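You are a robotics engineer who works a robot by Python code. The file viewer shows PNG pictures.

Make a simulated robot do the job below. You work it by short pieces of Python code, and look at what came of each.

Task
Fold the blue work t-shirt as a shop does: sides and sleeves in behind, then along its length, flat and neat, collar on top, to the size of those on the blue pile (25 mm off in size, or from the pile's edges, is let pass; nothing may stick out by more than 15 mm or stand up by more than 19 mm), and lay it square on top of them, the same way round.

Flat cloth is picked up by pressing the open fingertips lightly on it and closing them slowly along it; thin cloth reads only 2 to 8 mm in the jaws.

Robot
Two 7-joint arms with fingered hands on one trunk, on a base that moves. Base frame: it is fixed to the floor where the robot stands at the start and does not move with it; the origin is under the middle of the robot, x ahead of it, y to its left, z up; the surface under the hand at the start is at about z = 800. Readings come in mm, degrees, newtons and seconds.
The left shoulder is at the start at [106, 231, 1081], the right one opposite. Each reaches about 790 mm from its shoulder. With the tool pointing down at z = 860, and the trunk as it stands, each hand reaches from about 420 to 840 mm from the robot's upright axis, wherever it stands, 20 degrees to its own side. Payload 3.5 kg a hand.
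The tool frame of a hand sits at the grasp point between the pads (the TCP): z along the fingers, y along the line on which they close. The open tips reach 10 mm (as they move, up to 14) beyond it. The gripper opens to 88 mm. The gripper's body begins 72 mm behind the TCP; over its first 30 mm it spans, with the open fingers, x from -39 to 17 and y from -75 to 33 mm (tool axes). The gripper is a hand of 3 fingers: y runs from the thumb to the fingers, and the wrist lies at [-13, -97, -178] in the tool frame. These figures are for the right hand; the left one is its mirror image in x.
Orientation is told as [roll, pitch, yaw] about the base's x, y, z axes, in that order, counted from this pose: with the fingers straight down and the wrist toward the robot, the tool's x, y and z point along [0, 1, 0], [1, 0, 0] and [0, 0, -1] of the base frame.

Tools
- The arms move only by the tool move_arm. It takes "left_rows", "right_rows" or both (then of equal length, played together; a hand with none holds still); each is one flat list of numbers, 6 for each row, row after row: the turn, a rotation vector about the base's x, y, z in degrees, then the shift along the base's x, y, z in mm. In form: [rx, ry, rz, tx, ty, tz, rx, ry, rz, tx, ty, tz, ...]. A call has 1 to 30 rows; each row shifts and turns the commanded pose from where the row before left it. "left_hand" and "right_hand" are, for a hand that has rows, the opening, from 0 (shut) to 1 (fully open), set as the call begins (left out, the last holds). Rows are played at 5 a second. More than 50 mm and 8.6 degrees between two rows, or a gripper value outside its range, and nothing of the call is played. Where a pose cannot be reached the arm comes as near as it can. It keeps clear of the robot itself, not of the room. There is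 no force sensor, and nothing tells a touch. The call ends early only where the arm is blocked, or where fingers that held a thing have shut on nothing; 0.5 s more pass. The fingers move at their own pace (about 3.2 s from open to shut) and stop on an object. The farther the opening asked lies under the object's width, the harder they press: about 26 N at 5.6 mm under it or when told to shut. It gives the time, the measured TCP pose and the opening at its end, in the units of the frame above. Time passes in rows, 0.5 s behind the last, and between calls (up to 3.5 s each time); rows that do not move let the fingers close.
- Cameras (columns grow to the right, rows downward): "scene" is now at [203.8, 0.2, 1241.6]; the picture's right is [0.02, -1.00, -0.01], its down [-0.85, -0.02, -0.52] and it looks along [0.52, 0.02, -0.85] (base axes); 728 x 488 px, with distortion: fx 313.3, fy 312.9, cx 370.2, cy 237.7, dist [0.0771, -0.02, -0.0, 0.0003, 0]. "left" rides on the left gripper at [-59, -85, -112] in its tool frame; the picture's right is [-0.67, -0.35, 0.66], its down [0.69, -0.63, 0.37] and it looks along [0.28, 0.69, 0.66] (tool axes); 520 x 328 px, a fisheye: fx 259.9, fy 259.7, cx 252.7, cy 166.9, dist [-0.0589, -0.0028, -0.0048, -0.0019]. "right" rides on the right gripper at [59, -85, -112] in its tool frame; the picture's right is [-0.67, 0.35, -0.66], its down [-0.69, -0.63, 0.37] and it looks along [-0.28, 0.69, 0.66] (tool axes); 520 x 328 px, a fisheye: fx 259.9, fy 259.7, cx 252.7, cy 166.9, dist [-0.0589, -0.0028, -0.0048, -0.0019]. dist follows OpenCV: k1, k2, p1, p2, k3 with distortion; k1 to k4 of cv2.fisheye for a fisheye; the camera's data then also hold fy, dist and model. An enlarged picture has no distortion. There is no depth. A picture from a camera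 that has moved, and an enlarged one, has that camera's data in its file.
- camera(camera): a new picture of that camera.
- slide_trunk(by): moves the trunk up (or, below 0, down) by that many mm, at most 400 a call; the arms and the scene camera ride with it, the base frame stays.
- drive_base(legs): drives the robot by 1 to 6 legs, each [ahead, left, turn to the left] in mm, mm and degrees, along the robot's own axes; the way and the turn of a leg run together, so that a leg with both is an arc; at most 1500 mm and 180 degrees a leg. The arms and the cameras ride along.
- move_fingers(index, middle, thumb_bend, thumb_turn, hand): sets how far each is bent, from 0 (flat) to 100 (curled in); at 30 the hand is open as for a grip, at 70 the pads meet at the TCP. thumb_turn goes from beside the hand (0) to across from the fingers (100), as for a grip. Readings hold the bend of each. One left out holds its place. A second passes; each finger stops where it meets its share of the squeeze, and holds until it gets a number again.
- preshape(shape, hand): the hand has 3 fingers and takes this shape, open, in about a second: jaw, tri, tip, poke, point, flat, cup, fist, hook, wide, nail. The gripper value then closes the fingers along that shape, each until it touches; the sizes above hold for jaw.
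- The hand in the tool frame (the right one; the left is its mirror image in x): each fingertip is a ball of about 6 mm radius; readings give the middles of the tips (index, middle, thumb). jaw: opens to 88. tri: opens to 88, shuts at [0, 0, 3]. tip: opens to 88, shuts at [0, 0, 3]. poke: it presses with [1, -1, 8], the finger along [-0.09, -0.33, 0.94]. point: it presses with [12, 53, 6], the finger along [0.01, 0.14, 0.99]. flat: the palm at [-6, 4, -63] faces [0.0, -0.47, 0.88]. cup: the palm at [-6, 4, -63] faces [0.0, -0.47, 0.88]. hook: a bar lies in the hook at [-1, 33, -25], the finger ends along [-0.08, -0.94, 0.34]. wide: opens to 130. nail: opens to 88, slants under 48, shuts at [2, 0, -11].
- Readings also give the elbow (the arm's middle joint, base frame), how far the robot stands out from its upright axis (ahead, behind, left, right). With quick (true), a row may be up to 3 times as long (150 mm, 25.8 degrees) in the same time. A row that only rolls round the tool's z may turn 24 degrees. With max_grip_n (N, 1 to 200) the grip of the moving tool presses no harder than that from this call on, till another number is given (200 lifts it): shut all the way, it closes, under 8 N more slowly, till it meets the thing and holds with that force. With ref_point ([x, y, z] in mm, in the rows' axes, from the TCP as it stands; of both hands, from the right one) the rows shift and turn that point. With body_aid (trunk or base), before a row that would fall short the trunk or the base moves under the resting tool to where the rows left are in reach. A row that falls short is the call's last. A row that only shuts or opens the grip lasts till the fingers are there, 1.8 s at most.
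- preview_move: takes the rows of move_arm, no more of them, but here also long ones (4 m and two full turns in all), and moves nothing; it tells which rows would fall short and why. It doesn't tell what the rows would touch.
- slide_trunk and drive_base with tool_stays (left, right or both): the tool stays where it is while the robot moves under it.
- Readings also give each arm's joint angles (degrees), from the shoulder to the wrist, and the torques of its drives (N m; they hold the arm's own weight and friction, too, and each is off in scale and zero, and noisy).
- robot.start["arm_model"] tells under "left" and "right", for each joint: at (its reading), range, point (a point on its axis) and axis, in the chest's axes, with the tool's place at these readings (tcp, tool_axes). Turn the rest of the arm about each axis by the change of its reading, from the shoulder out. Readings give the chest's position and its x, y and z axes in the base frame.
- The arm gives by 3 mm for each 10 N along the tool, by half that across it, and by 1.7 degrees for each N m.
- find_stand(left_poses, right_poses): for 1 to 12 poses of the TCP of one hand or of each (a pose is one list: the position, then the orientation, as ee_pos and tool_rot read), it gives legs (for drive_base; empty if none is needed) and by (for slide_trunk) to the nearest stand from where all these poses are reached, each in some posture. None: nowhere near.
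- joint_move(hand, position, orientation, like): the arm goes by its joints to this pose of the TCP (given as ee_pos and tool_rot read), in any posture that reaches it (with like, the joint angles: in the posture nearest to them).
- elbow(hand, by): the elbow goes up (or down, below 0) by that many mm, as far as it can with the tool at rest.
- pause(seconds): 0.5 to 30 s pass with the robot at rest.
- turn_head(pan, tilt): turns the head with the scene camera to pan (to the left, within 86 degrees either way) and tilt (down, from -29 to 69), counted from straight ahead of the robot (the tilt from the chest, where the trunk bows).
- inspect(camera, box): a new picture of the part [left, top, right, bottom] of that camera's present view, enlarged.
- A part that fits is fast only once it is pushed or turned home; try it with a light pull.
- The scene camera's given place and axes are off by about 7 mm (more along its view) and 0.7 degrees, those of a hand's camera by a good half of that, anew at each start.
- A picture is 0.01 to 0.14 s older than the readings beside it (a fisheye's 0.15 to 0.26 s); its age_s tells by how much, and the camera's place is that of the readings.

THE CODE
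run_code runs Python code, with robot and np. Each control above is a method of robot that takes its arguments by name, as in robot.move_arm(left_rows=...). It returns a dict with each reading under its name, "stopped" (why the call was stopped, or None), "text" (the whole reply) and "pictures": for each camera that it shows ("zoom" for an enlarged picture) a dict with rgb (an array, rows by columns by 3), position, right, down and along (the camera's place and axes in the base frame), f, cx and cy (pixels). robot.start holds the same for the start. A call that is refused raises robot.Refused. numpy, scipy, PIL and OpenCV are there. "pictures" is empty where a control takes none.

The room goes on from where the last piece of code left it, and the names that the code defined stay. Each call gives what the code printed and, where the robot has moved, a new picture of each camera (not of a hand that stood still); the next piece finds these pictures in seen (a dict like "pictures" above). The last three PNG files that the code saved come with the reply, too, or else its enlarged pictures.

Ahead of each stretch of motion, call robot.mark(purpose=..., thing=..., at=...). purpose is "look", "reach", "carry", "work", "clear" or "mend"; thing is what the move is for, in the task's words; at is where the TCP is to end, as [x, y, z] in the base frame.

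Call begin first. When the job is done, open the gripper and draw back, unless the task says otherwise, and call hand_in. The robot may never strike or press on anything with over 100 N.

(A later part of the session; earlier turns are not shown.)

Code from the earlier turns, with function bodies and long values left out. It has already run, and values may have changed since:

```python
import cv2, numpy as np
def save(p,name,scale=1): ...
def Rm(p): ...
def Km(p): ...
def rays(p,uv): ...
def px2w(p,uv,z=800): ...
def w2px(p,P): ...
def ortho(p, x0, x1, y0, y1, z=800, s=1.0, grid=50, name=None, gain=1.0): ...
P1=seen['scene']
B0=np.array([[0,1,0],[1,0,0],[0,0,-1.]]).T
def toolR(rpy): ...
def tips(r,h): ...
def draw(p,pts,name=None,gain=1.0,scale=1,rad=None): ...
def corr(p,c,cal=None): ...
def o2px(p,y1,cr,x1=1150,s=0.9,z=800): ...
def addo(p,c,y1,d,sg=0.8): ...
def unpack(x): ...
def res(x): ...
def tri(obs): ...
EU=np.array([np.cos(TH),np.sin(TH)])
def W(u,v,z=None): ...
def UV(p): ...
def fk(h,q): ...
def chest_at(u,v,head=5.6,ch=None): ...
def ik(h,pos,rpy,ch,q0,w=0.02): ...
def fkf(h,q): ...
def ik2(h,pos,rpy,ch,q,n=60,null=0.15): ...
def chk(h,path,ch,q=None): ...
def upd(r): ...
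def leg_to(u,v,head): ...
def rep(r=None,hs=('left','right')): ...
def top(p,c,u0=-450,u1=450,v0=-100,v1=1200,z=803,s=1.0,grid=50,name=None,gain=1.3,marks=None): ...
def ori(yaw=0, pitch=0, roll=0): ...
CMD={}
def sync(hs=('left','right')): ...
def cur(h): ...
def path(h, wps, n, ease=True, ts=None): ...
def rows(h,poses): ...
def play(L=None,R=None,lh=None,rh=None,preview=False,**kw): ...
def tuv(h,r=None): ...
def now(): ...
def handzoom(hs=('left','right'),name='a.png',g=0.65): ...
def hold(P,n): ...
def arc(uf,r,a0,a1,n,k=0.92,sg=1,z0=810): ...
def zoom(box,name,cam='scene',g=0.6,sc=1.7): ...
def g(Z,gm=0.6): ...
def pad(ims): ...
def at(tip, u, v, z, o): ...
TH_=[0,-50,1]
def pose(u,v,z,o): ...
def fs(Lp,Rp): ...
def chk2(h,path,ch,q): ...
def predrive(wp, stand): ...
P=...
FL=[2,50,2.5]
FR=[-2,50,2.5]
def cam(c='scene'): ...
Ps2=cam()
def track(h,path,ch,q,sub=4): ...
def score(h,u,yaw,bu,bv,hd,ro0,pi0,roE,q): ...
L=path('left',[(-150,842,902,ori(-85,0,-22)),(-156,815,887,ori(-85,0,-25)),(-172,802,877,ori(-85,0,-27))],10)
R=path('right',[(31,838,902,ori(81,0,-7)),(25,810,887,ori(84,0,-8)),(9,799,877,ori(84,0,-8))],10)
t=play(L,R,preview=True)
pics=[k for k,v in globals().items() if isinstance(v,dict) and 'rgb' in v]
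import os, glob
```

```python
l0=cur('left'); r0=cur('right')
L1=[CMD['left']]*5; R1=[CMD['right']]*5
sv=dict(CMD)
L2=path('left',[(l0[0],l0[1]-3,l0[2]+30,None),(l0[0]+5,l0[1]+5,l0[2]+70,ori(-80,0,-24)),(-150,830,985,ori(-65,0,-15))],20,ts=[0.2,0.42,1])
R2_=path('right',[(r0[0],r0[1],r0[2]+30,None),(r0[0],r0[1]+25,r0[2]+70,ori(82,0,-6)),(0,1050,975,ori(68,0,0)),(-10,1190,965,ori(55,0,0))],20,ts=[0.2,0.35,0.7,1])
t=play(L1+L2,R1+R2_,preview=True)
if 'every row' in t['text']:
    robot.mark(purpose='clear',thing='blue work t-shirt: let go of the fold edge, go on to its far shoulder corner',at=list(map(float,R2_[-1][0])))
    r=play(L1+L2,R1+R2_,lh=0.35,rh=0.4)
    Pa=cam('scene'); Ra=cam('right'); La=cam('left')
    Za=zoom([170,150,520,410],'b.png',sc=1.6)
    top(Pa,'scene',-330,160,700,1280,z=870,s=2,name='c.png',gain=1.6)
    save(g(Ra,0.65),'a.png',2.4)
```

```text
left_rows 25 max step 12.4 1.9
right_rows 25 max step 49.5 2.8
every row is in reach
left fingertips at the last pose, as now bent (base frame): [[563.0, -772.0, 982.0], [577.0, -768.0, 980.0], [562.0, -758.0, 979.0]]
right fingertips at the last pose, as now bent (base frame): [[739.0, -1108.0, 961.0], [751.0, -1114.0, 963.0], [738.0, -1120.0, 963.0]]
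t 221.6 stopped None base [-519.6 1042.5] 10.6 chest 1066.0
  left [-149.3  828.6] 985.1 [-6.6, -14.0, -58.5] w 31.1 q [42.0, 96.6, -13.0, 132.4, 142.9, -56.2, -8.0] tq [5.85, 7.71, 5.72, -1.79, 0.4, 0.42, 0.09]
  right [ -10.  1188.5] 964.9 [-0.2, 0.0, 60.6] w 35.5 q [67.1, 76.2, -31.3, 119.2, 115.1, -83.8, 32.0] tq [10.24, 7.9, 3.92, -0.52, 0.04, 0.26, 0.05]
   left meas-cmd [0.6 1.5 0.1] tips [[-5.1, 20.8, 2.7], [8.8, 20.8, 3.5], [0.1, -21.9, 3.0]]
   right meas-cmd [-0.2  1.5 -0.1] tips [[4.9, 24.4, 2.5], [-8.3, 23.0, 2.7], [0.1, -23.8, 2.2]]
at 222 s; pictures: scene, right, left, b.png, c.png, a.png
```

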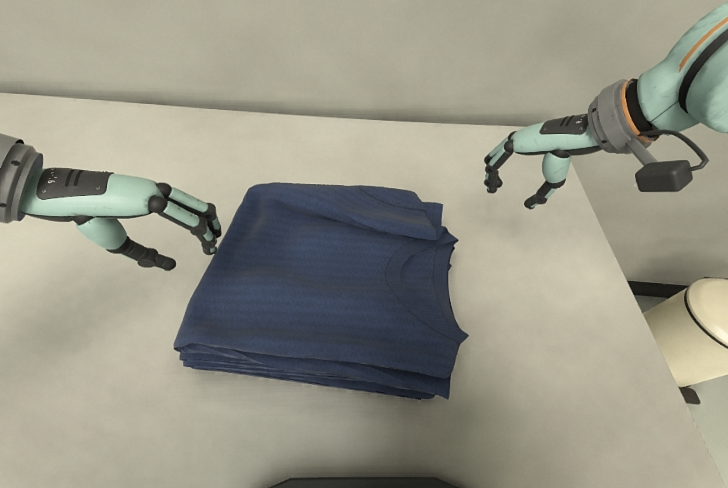

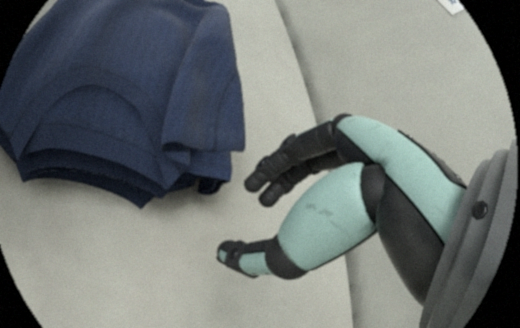

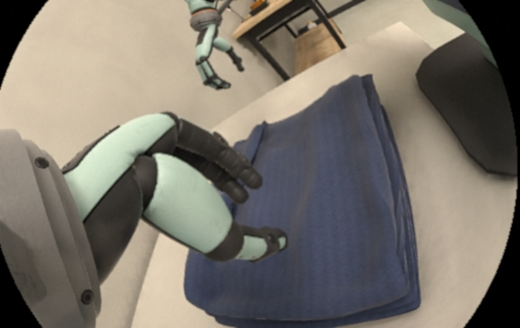

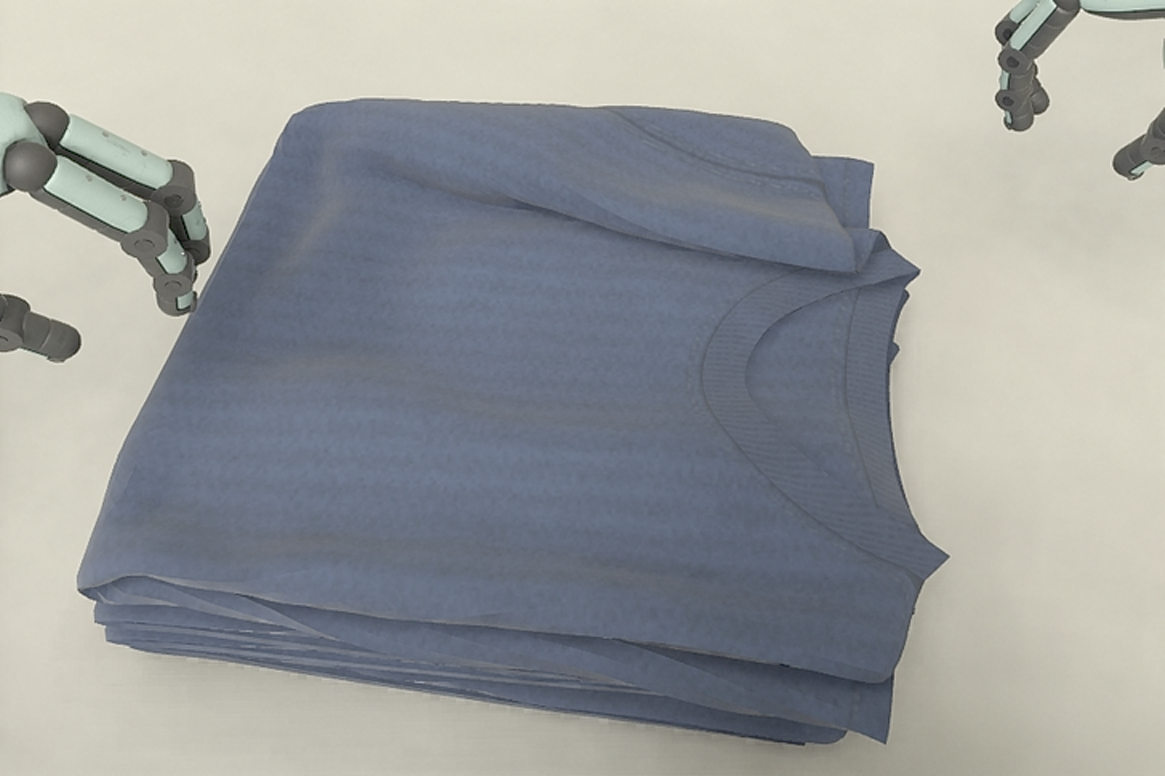

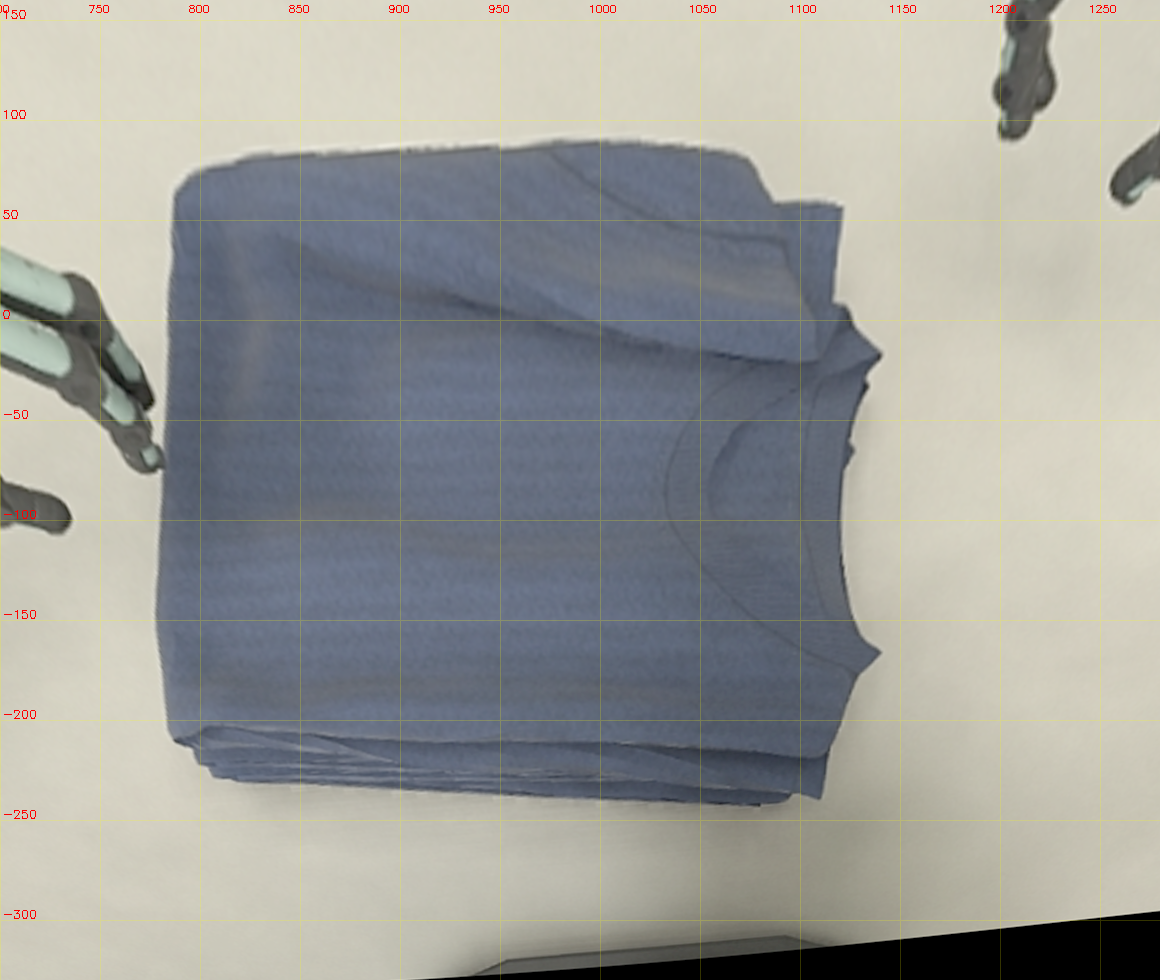

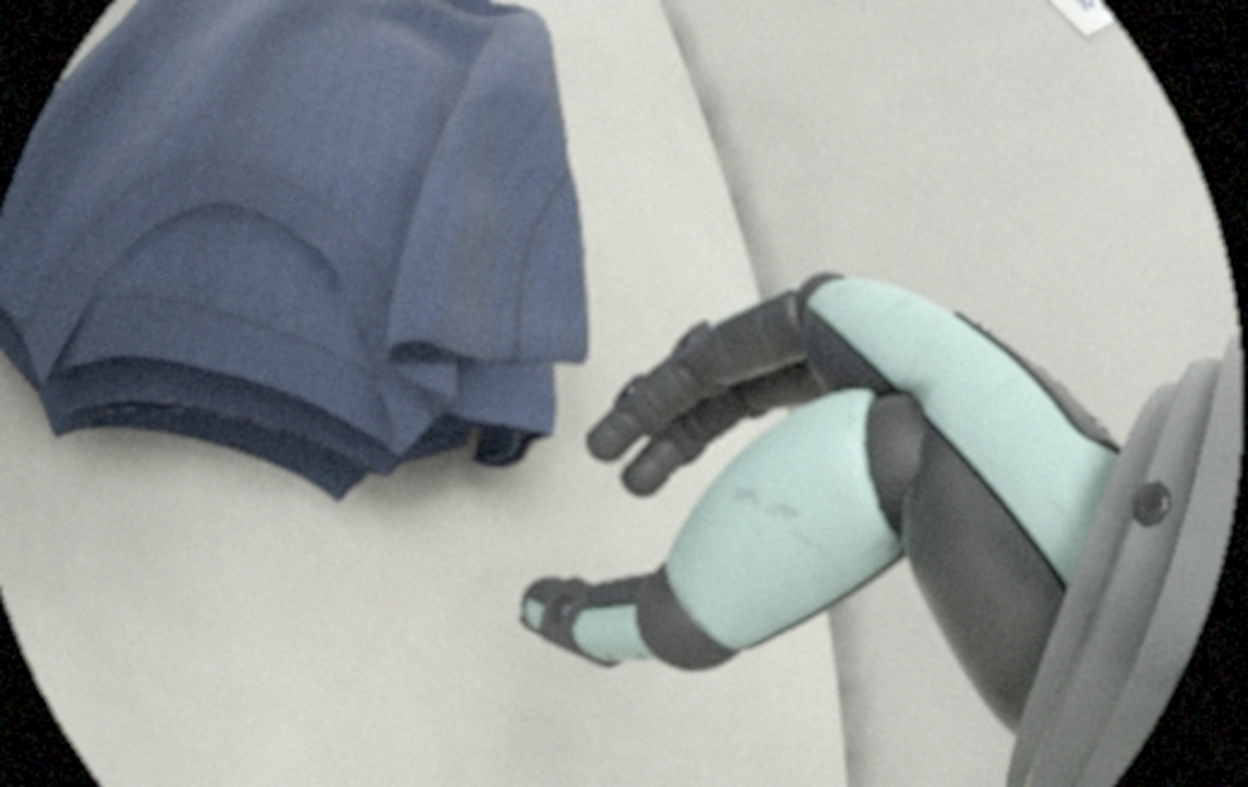

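```python
ZR=zoom([130,90,270,210],'a.png',cam='right',g=0.55,sc=2.2)
ZS=zoom([340,175,480,275],'b.png',g=0.55,sc=1.8)
ZR2=zoom([120,0,270,130],'c.png',cam='right',g=0.55,sc=2.0)
print(ZR['rgb'].shape,ZS['rgb'].shape,UV(ZR['position']),ZR['position'][2])
```

```text
(520, 520, 3) (485, 728, 3) [-108.  1224.3] 1076.0
at 222 s; pictures: a.png, b.png, c.png
```

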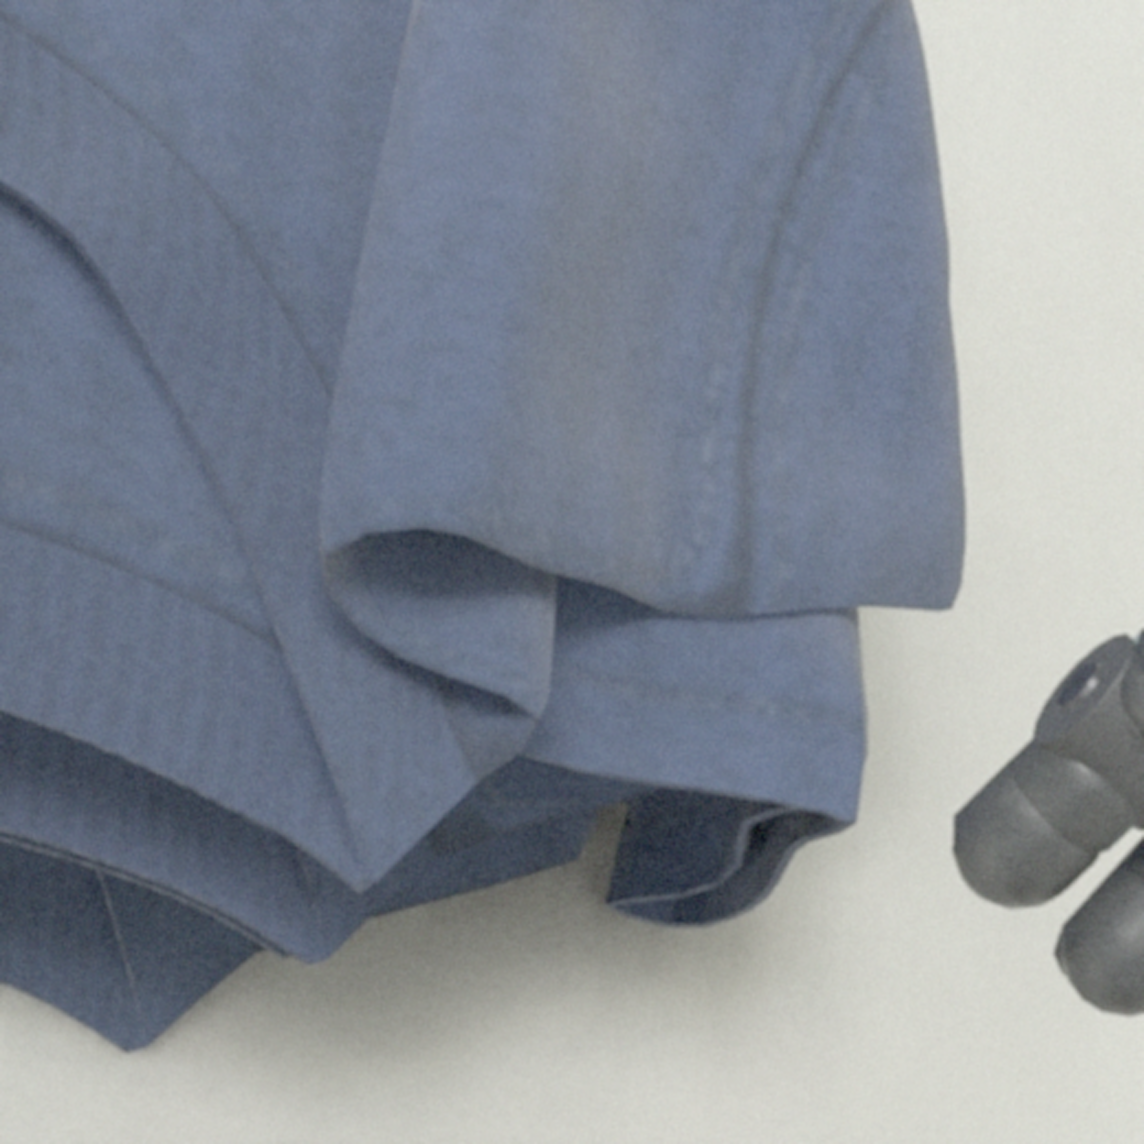

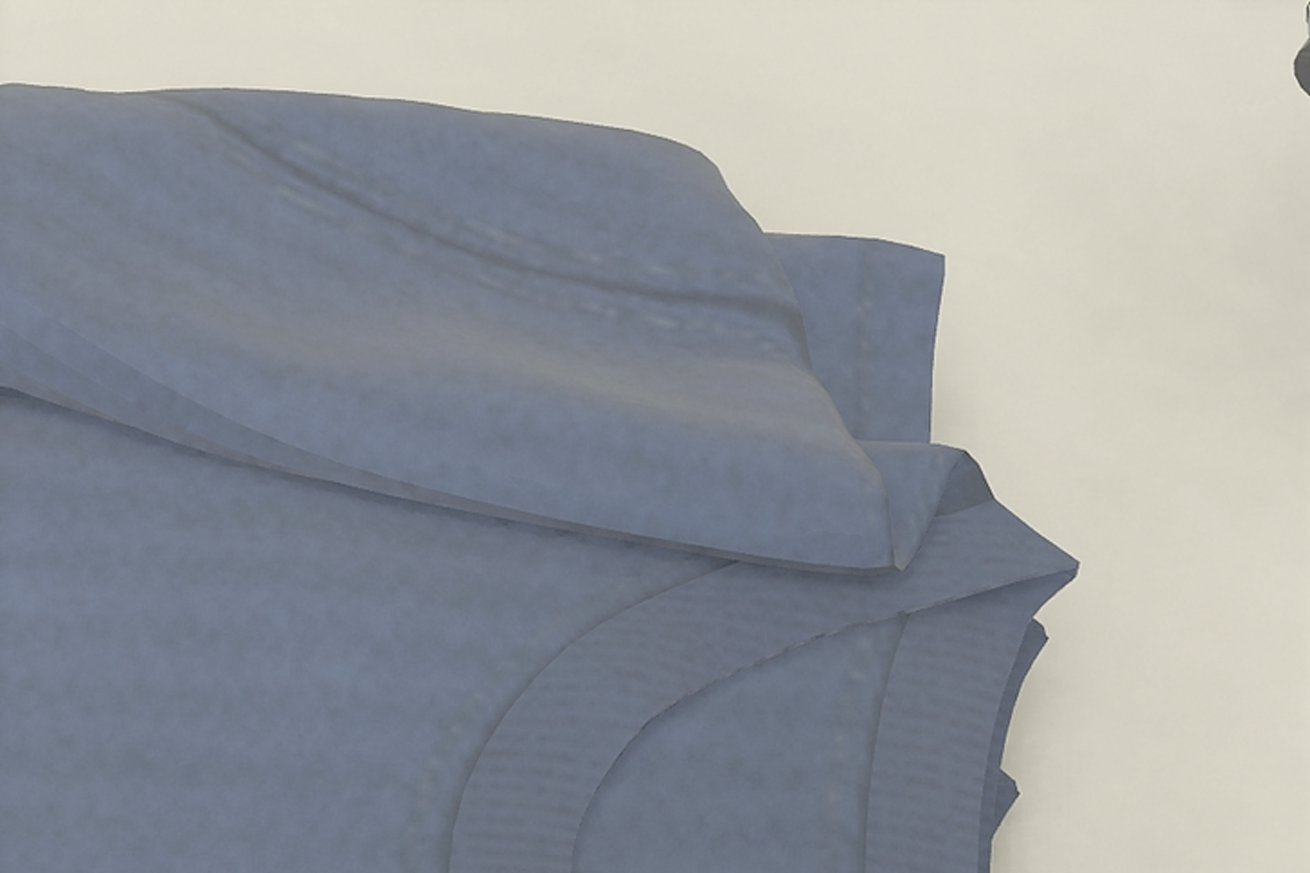

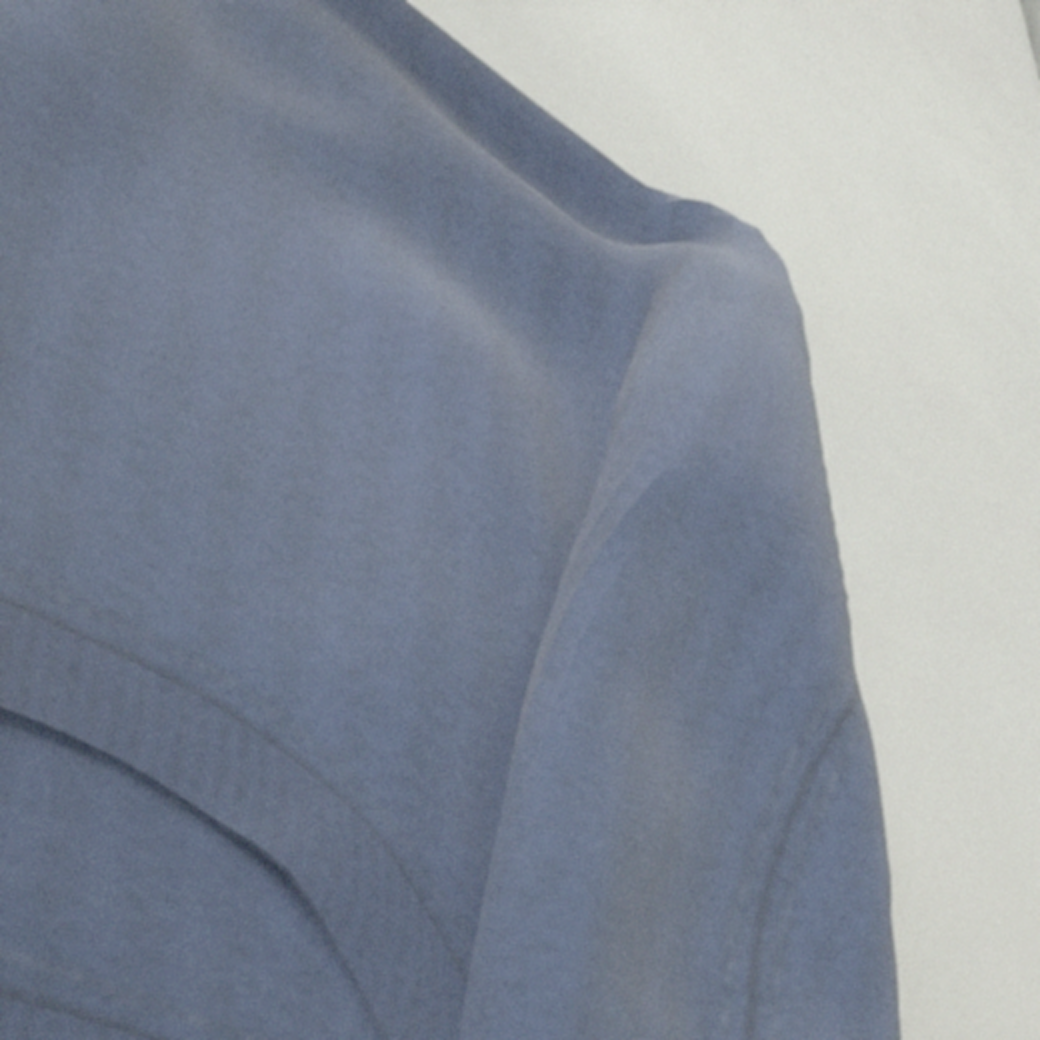

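```python
pts={'collar':((362,890),(1079,567)),'C2':((328,565),(900,570)),'C1':((543,715),(965,450)),'shoulder':((742,612),(803,320)),'loop':((955,606),(712,160)),'hem':((856,822),(944,256)),'pilecollar':((312,962),(1047,637)),'pile2':((135,1050),(1019,794))}
for k,(a,b) in pts.items():
    X,e=tri([(ZR,'right',np.array(a)/2.2),(ZS,'scene',np.array(b)/1.8)]); print(k,UV(X),round(X[2],1),e)
for k,a in {'flapend':(610,903),'flaplow':(700,925),'mid':(790,850),'pilecorner':(580,858)}.items():
    print(k,[ (z,UV(px2w(corr(ZR,'right'),[np.array(a)/2.2],z)[0]).round(0)) for z in (803,815,830,845)])
ZR3=zoom([185,160,245,205],'a.png',cam='right',g=0.45,sc=2.0)
ZL=zoom([170,100,290,330],'b.png',cam='left',g=0.6,sc=2.0)
```

```text
collar [ -17.6 1142.2] 869.1 [0.4, 0.4]
C2 [ -29.1 1107.8] 881.1 [0.5, 0.5]
C1 [  -0.8 1120.7] 880.3 [0.4, 0.4]
shoulder [  34.7 1094. ] 873.1 [0.8, 0.8]
loop [  81.8 1078. ] 867.0 [0.8, 0.8]
hem [  55.4 1122. ] 870.5 [0.2, 0.2]
pilecollar [ -12.8 1142.7] 841.8 [0.2, 0.2]
pile2 [ -21.7 1145. ] 802.1 [0.6, 0.6]
flapend [(803, array([  54., 1113.])), (815, array([  47., 1118.])), (830, array([  38., 1124.])), (845, array([  29., 1130.]))]
flaplow [(803, array([  72., 1115.])), (815, array([  64., 1119.])), (830, array([  54., 1125.])), (845, array([  45., 1131.]))]
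mid [(803, array([  93., 1097.])), (815, array([  84., 1103.])), (830, array([  73., 1110.])), (845, array([  62., 1117.]))]
pilecorner [(803, array([  49., 1106.])), (815, array([  42., 1111.])), (830, array([  33., 1117.])), (845, array([  25., 1124.]))]
Traceback (most recent call last):
  File "code97", line 7, in <module>
    ZL=zoom([170,100,290,330],'b.png',cam='left',g=0.6,sc=2.0)
  File "code26", line 5, in zoom
    Z=robot.inspect(camera=cam,box=box)['pictures']['zoom']; save(255*(Z['rgb']/255.)**g,name,sc); return Z
      ~~~~~~~~~~~~~^^^^^^^^^^^^^^^^^^^^
Refused: 330 is not a number from 0 to 328
at 222 s; pictures: a.png
```

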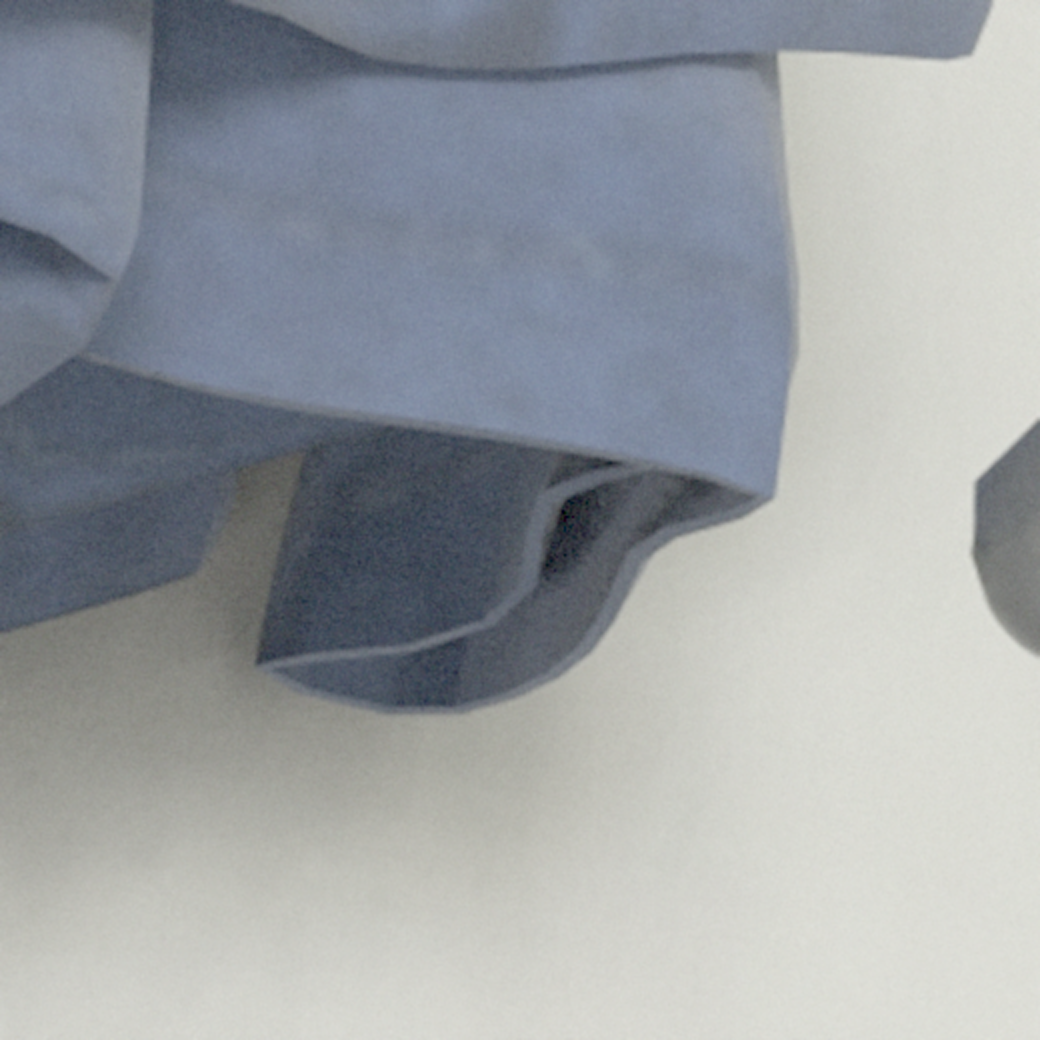

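```python
for tgt,yaw,pit in (((210,1150,890),100,0),((200,1170,880),110,0),((220,1150,880),95,-15),((230,1120,880),90,-20),((180,1190,880),120,-10)):
    o=ori(yaw,pit,0)
    R_=path('right',[(tgt[0]-80,1200,940,ori((55+yaw)/2,pit/2,0)),(*tgt,o)],12)
    M=o.as_matrix()@B0; c=W(*tgt)+M@np.array([59,-85,-112]); 
    ax=M@np.array([[-0.67,0.35,-0.66],[-0.69,-0.63,0.37],[-0.28,0.69,0.66]]).T
    out=[]
    for X in ((60,1120,840),(60,950,840),(60,800,840),(130,1000,801)):
        d=ax.T@(W(*X)-c); th=np.arctan2(np.hypot(d[0],d[1]),d[2]); out.append((np.array([252,167])+260*th*d[:2]/np.hypot(d[0],d[1])).round(0))
    print(tgt,yaw,pit,'cam',UV(c).round(0),c[2].round(0),out)
    t=robot.preview_move(right_rows=rows('right',R_)); print(t['text'][:260])
```

```text
(210, 1150, 890) 100 0 cam [ 167. 1244.] 1002.0 [array([113.,  62.]), array([225.,  34.]), array([271.,  28.]), array([217., 103.])]
right hand would fall short: row 10, 11, 12 (row 10: the arm is stretched; short by 16.0 mm and 3.0 degrees; the last pose is in reach with the trunk moved by -100.0 mm; with body_aid the robot looks for a place from which the rows are in reach)
right fingerti
(200, 1170, 880) 110 0 cam [ 174. 1270.] 992.0 [array([168.,  59.]), array([267.,  54.]), array([308.,  55.]), array([254., 117.])]
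right hand would fall short: row 9, 10, 11, 12 (row 9: the arm is stretched; short by 4.0 mm and 1.0 degrees; no clear posture reaches the last pose from here; it does with the base 100.0 mm ahead and 0.0 to the left; with body_aid the robot looks for a place 
(220, 1150, 880) 95 -15 cam [ 141. 1240.] 975.0 [array([110.,   1.]), array([229., -11.]), array([273., -10.]), array([209.,  61.])]
every row is in reach
right fingertips at the last pose, as now bent (base frame): [[958.0, -1028.0, 875.0], [972.0, -1027.0, 879.0], [971.0, -1075.0, 878.0]]
(230, 1120, 880) 90 -20 cam [ 136. 1205.] 965.0 [array([ 54., -15.]), array([205., -36.]), array([255., -34.]), array([179.,  46.])]
every row is in reach
right fingertips at the last pose, as now bent (base frame): [[968.0, -997.0, 875.0], [981.0, -996.0, 880.0], [977.0, -1044.0, 878.0]]
(180, 1190, 880) 120 -10 cam [ 152. 1293.] 989.0 [array([227.,  66.]), array([312.,  78.]), array([346.,  85.]), array([286., 136.])]
right hand would fall short: row 12 (row 12: the arm is stretched; short by 10.0 mm and 3.0 degrees; the last pose is in reach with the trunk moved by -50.0 mm; with body_aid the robot looks for a place from which the rows are in reach)
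right fingertips at the
at 222 s; pictures: scene
```

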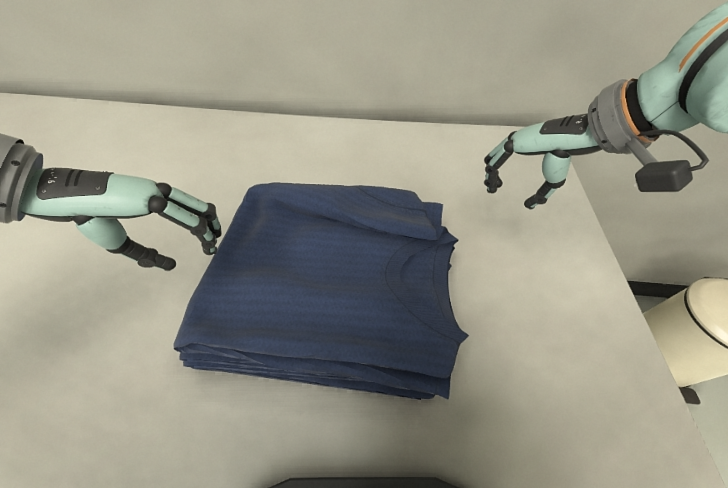

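```python
def campx(h,tgt,o,Xs):
    sx=1 if h=='right' else -1
    M=o.as_matrix()@B0; c=W(*tgt)+M@np.array([59*sx,-85,-112])
    A=np.array([[-0.67,0.35,-0.66],[-0.69,-0.63,0.37],[-0.28,0.69,0.66]]) if h=='right' else np.array([[-0.67,-0.35,0.66],[0.69,-0.63,0.37],[0.28,0.69,0.66]])
    ax=M@A.T; out=[]
    for X in Xs:
        d=ax.T@(W(*X)-c); th=np.arctan2(np.hypot(d[0],d[1]),d[2]); out.append((np.array([252,167])+260*th*d[:2]/np.hypot(d[0],d[1])).round(0))
    return np.r_[UV(c),c[2]].round(0),out
best=None
for tgt,yaw,pit in (((185,1150,875),108,-5),((175,1150,875),108,-5),((165,1150,875),108,-5)):
    o=ori(yaw,pit,0)
    R_=path('right',[(tgt[0]-70,1190,935,ori(88,pit/2,0)),(*tgt,o)],12)
    print(campx('right',tgt,o,((60,1120,840),(60,950,840),(60,800,840),(130,1000,801))))
    t=robot.preview_move(right_rows=rows('right',R_)); print(t['text'][:160])
    if 'every row' in t['text']: best=R_; break
if best:
    robot.mark(purpose='look',thing='far side of the blue work t-shirt, hidden behind the pile',at=list(map(float,best[-1][0])))
    r=play(None,best)
    Rb=cam('right'); save(g(Rb,0.55),'a.png',2.4)
    ZRb=zoom([90,0,330,140],'b.png',cam='right',g=0.5,sc=2.3)
```

```text
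(array([ 146., 1249.,  984.]), [array([159.,  60.]), array([268.,  50.]), array([309.,  50.]), array([251., 120.])])
right hand would fall short: row 12 (row 12: the arm is stretched; short by 16.0 mm and 3.0 degrees; the last pose is in reach with the trunk moved by -50.0 mm;
(array([ 136., 1249.,  984.]), [array([164.,  70.]), array([272.,  57.]), array([312.,  55.]), array([255., 127.])])
right hand would fall short: row 12 (row 12: the arm is stretched; short by 5.0 mm and 1.0 degrees; the last pose is in reach with the trunk moved by -50.0 mm; 
(array([ 126., 1249.,  984.]), [array([170.,  81.]), array([275.,  63.]), array([315.,  59.]), array([259., 135.])])
every row is in reach
right fingertips at the last pose, as now bent (base frame): [[898.0, -1036.0, 871.0], [911.0, -1032.0, 872.0], [922.0, -1078.0, 874.0]]
t 225.2 stopped None base [-519.6 1042.5] 10.6 chest 1066.0
  right [ 164.8 1149.2] 874.9 [-4.7, 1.8, 113.5] w 35.5 q [89.7, 32.1, -36.1, 30.7, 129.3, -114.9, -52.1] tq [17.49, 6.33, 2.1, 2.24, 0.42, 0.2, -0.01]
   right meas-cmd [-0.2  0.8 -0.1] tips [[4.9, 24.4, 2.5], [-8.3, 23.0, 2.7], [0.1, -23.8, 2.2]]
at 225 s; pictures: scene, right, a.png, b.png
```

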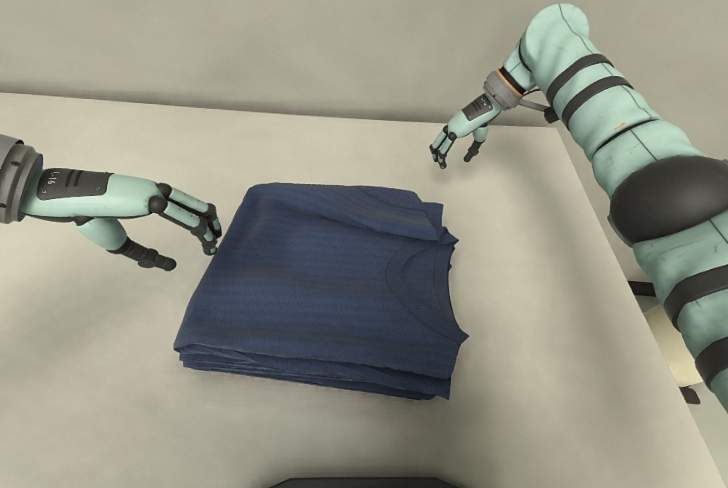

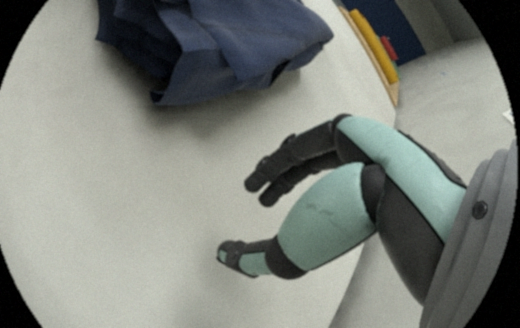

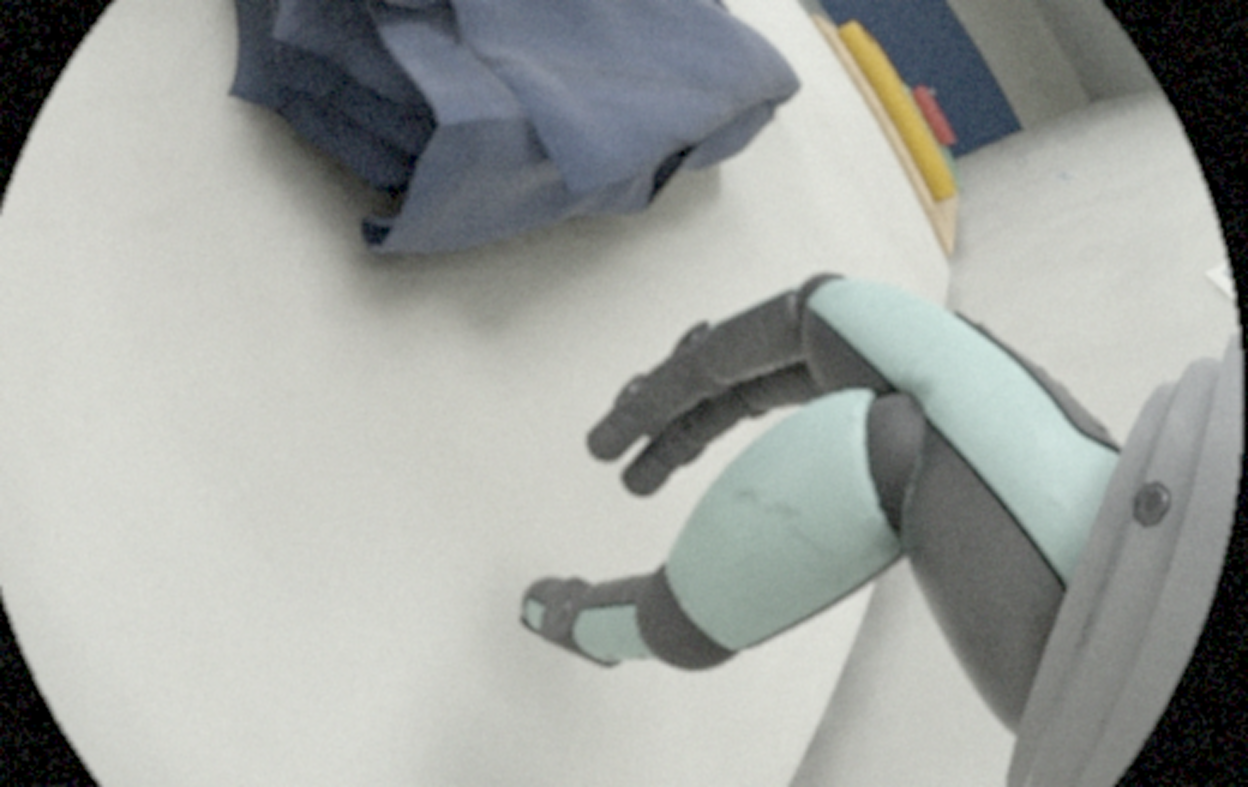

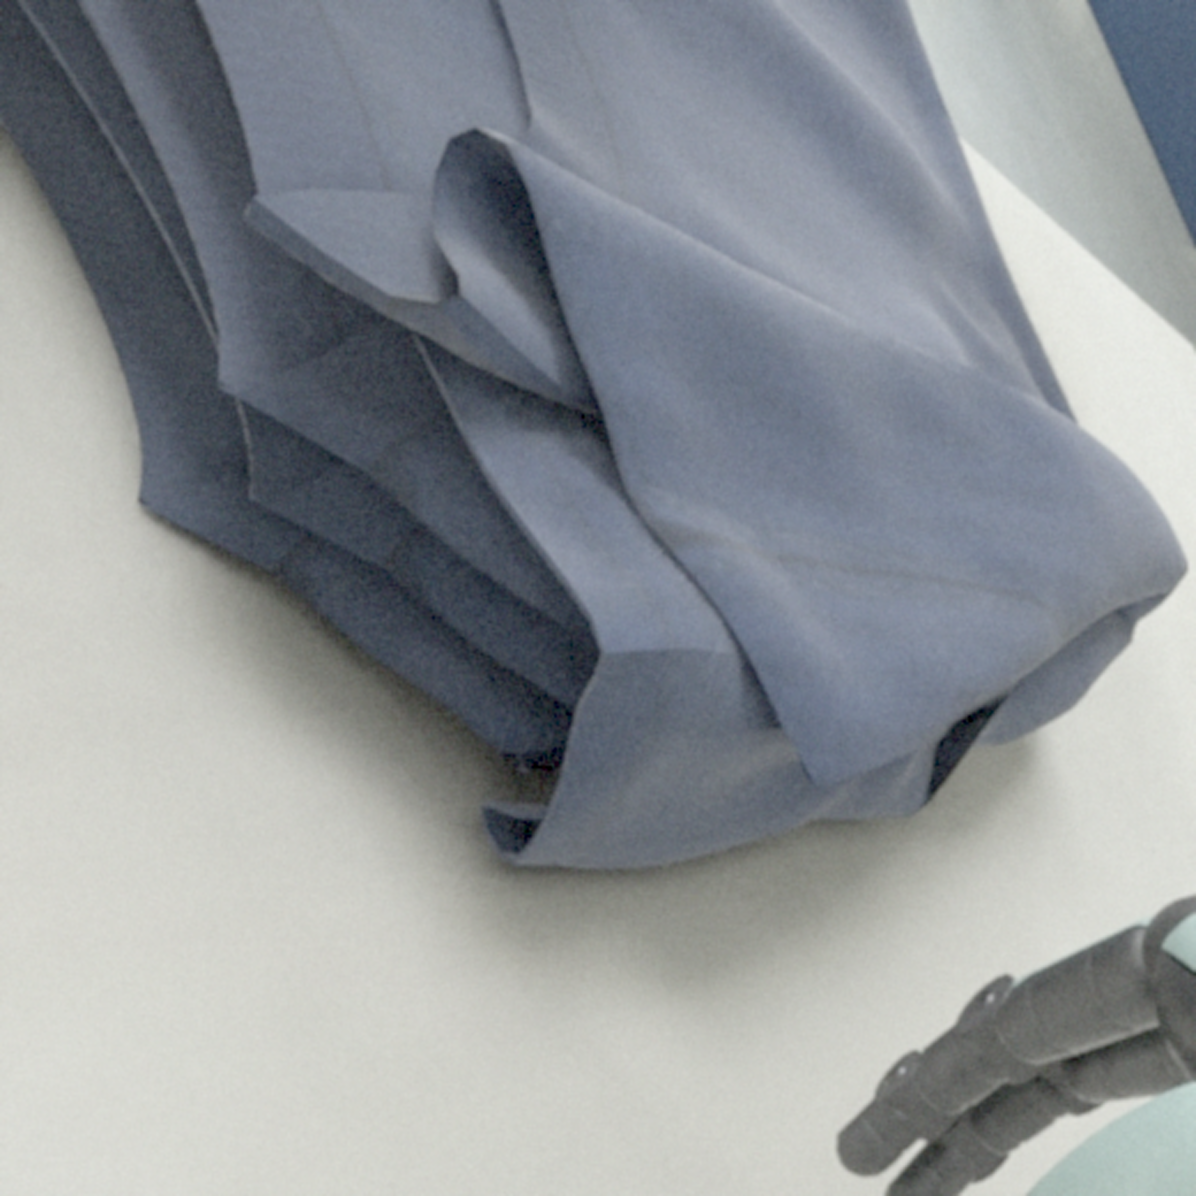

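```python
ZRc=zoom([220,20,340,110],'a.png',cam='right',g=0.45,sc=2.3)
ZRd=zoom([140,30,230,115],'b.png',cam='right',g=0.42,sc=2.3)
P_=lambda Z,c,uv,sc:(Z,c,np.array(uv)/sc)
for k,a,b in (('flapend',(610,903),(485,808)),('flaplow',(700,925),(520,866)),('hem',(856,822),(602,654)),('loop',(955,606),(820,786)),('collar',(362,890),(246,212)),('pileC',(580,858),(500,755))):
    X,e=tri([P_(ZR,'right',a,2.2),P_(ZRb,'right',b,2.3)]); print(k,UV(X),round(X[2],1),e)
def onu(Z,c,uv,u):
    q=corr(Z,c); d=rays(q,[uv])[0]; o=np.array(q['position']); t=(u-UV(o)[0])/(d[:2]@EU); X=o+t*d; return np.r_[UV(X),X[2]].round(0)
for k,b in (('flapbottom end',(915,815)),('dark top',(1000,700)),('hemhalf',(1005,742)),('fold',(1137,620)),('foldtop',(1188,568))):
    print(k,[onu(ZRb,'right',np.array(b)/2.3,u) for u in (55,65,75,85)])
```

```text
flapend [  51.  1115.4] 808.3 [0.2, 0.2]
flaplow [  66.7 1118. ] 811.6 [0.2, 0.2]
hem [  54.6 1123.1] 870.9 [0.9, 0.9]
loop [  84.1 1076.7] 865.6 [0.2, 0.2]
collar [ -18.2 1142.9] 869.0 [0.5, 0.5]
pileC [  42.3 1110.1] 814.7 [0.6, 0.6]
flapbottom end [array([ 55., 741., 688.]), array([ 65., 814., 731.]), array([ 75., 887., 773.]), array([ 85., 960., 816.])]
dark top [array([ 55., 881., 830.]), array([ 65., 934., 852.]), array([ 75., 987., 874.]), array([  85., 1039.,  895.])]
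hemhalf [array([ 55., 779., 780.]), array([ 65., 847., 809.]), array([ 75., 914., 838.]), array([ 85., 982., 867.])]
fold [array([ 55., 847., 881.]), array([ 65., 905., 896.]), array([ 75., 963., 910.]), array([  85., 1020.,  924.])]
foldtop [array([ 55., 873., 910.]), array([ 65., 927., 920.]), array([ 75., 981., 930.]), array([  85., 1035.,  941.])]
at 225 s; pictures: a.png, b.png
```

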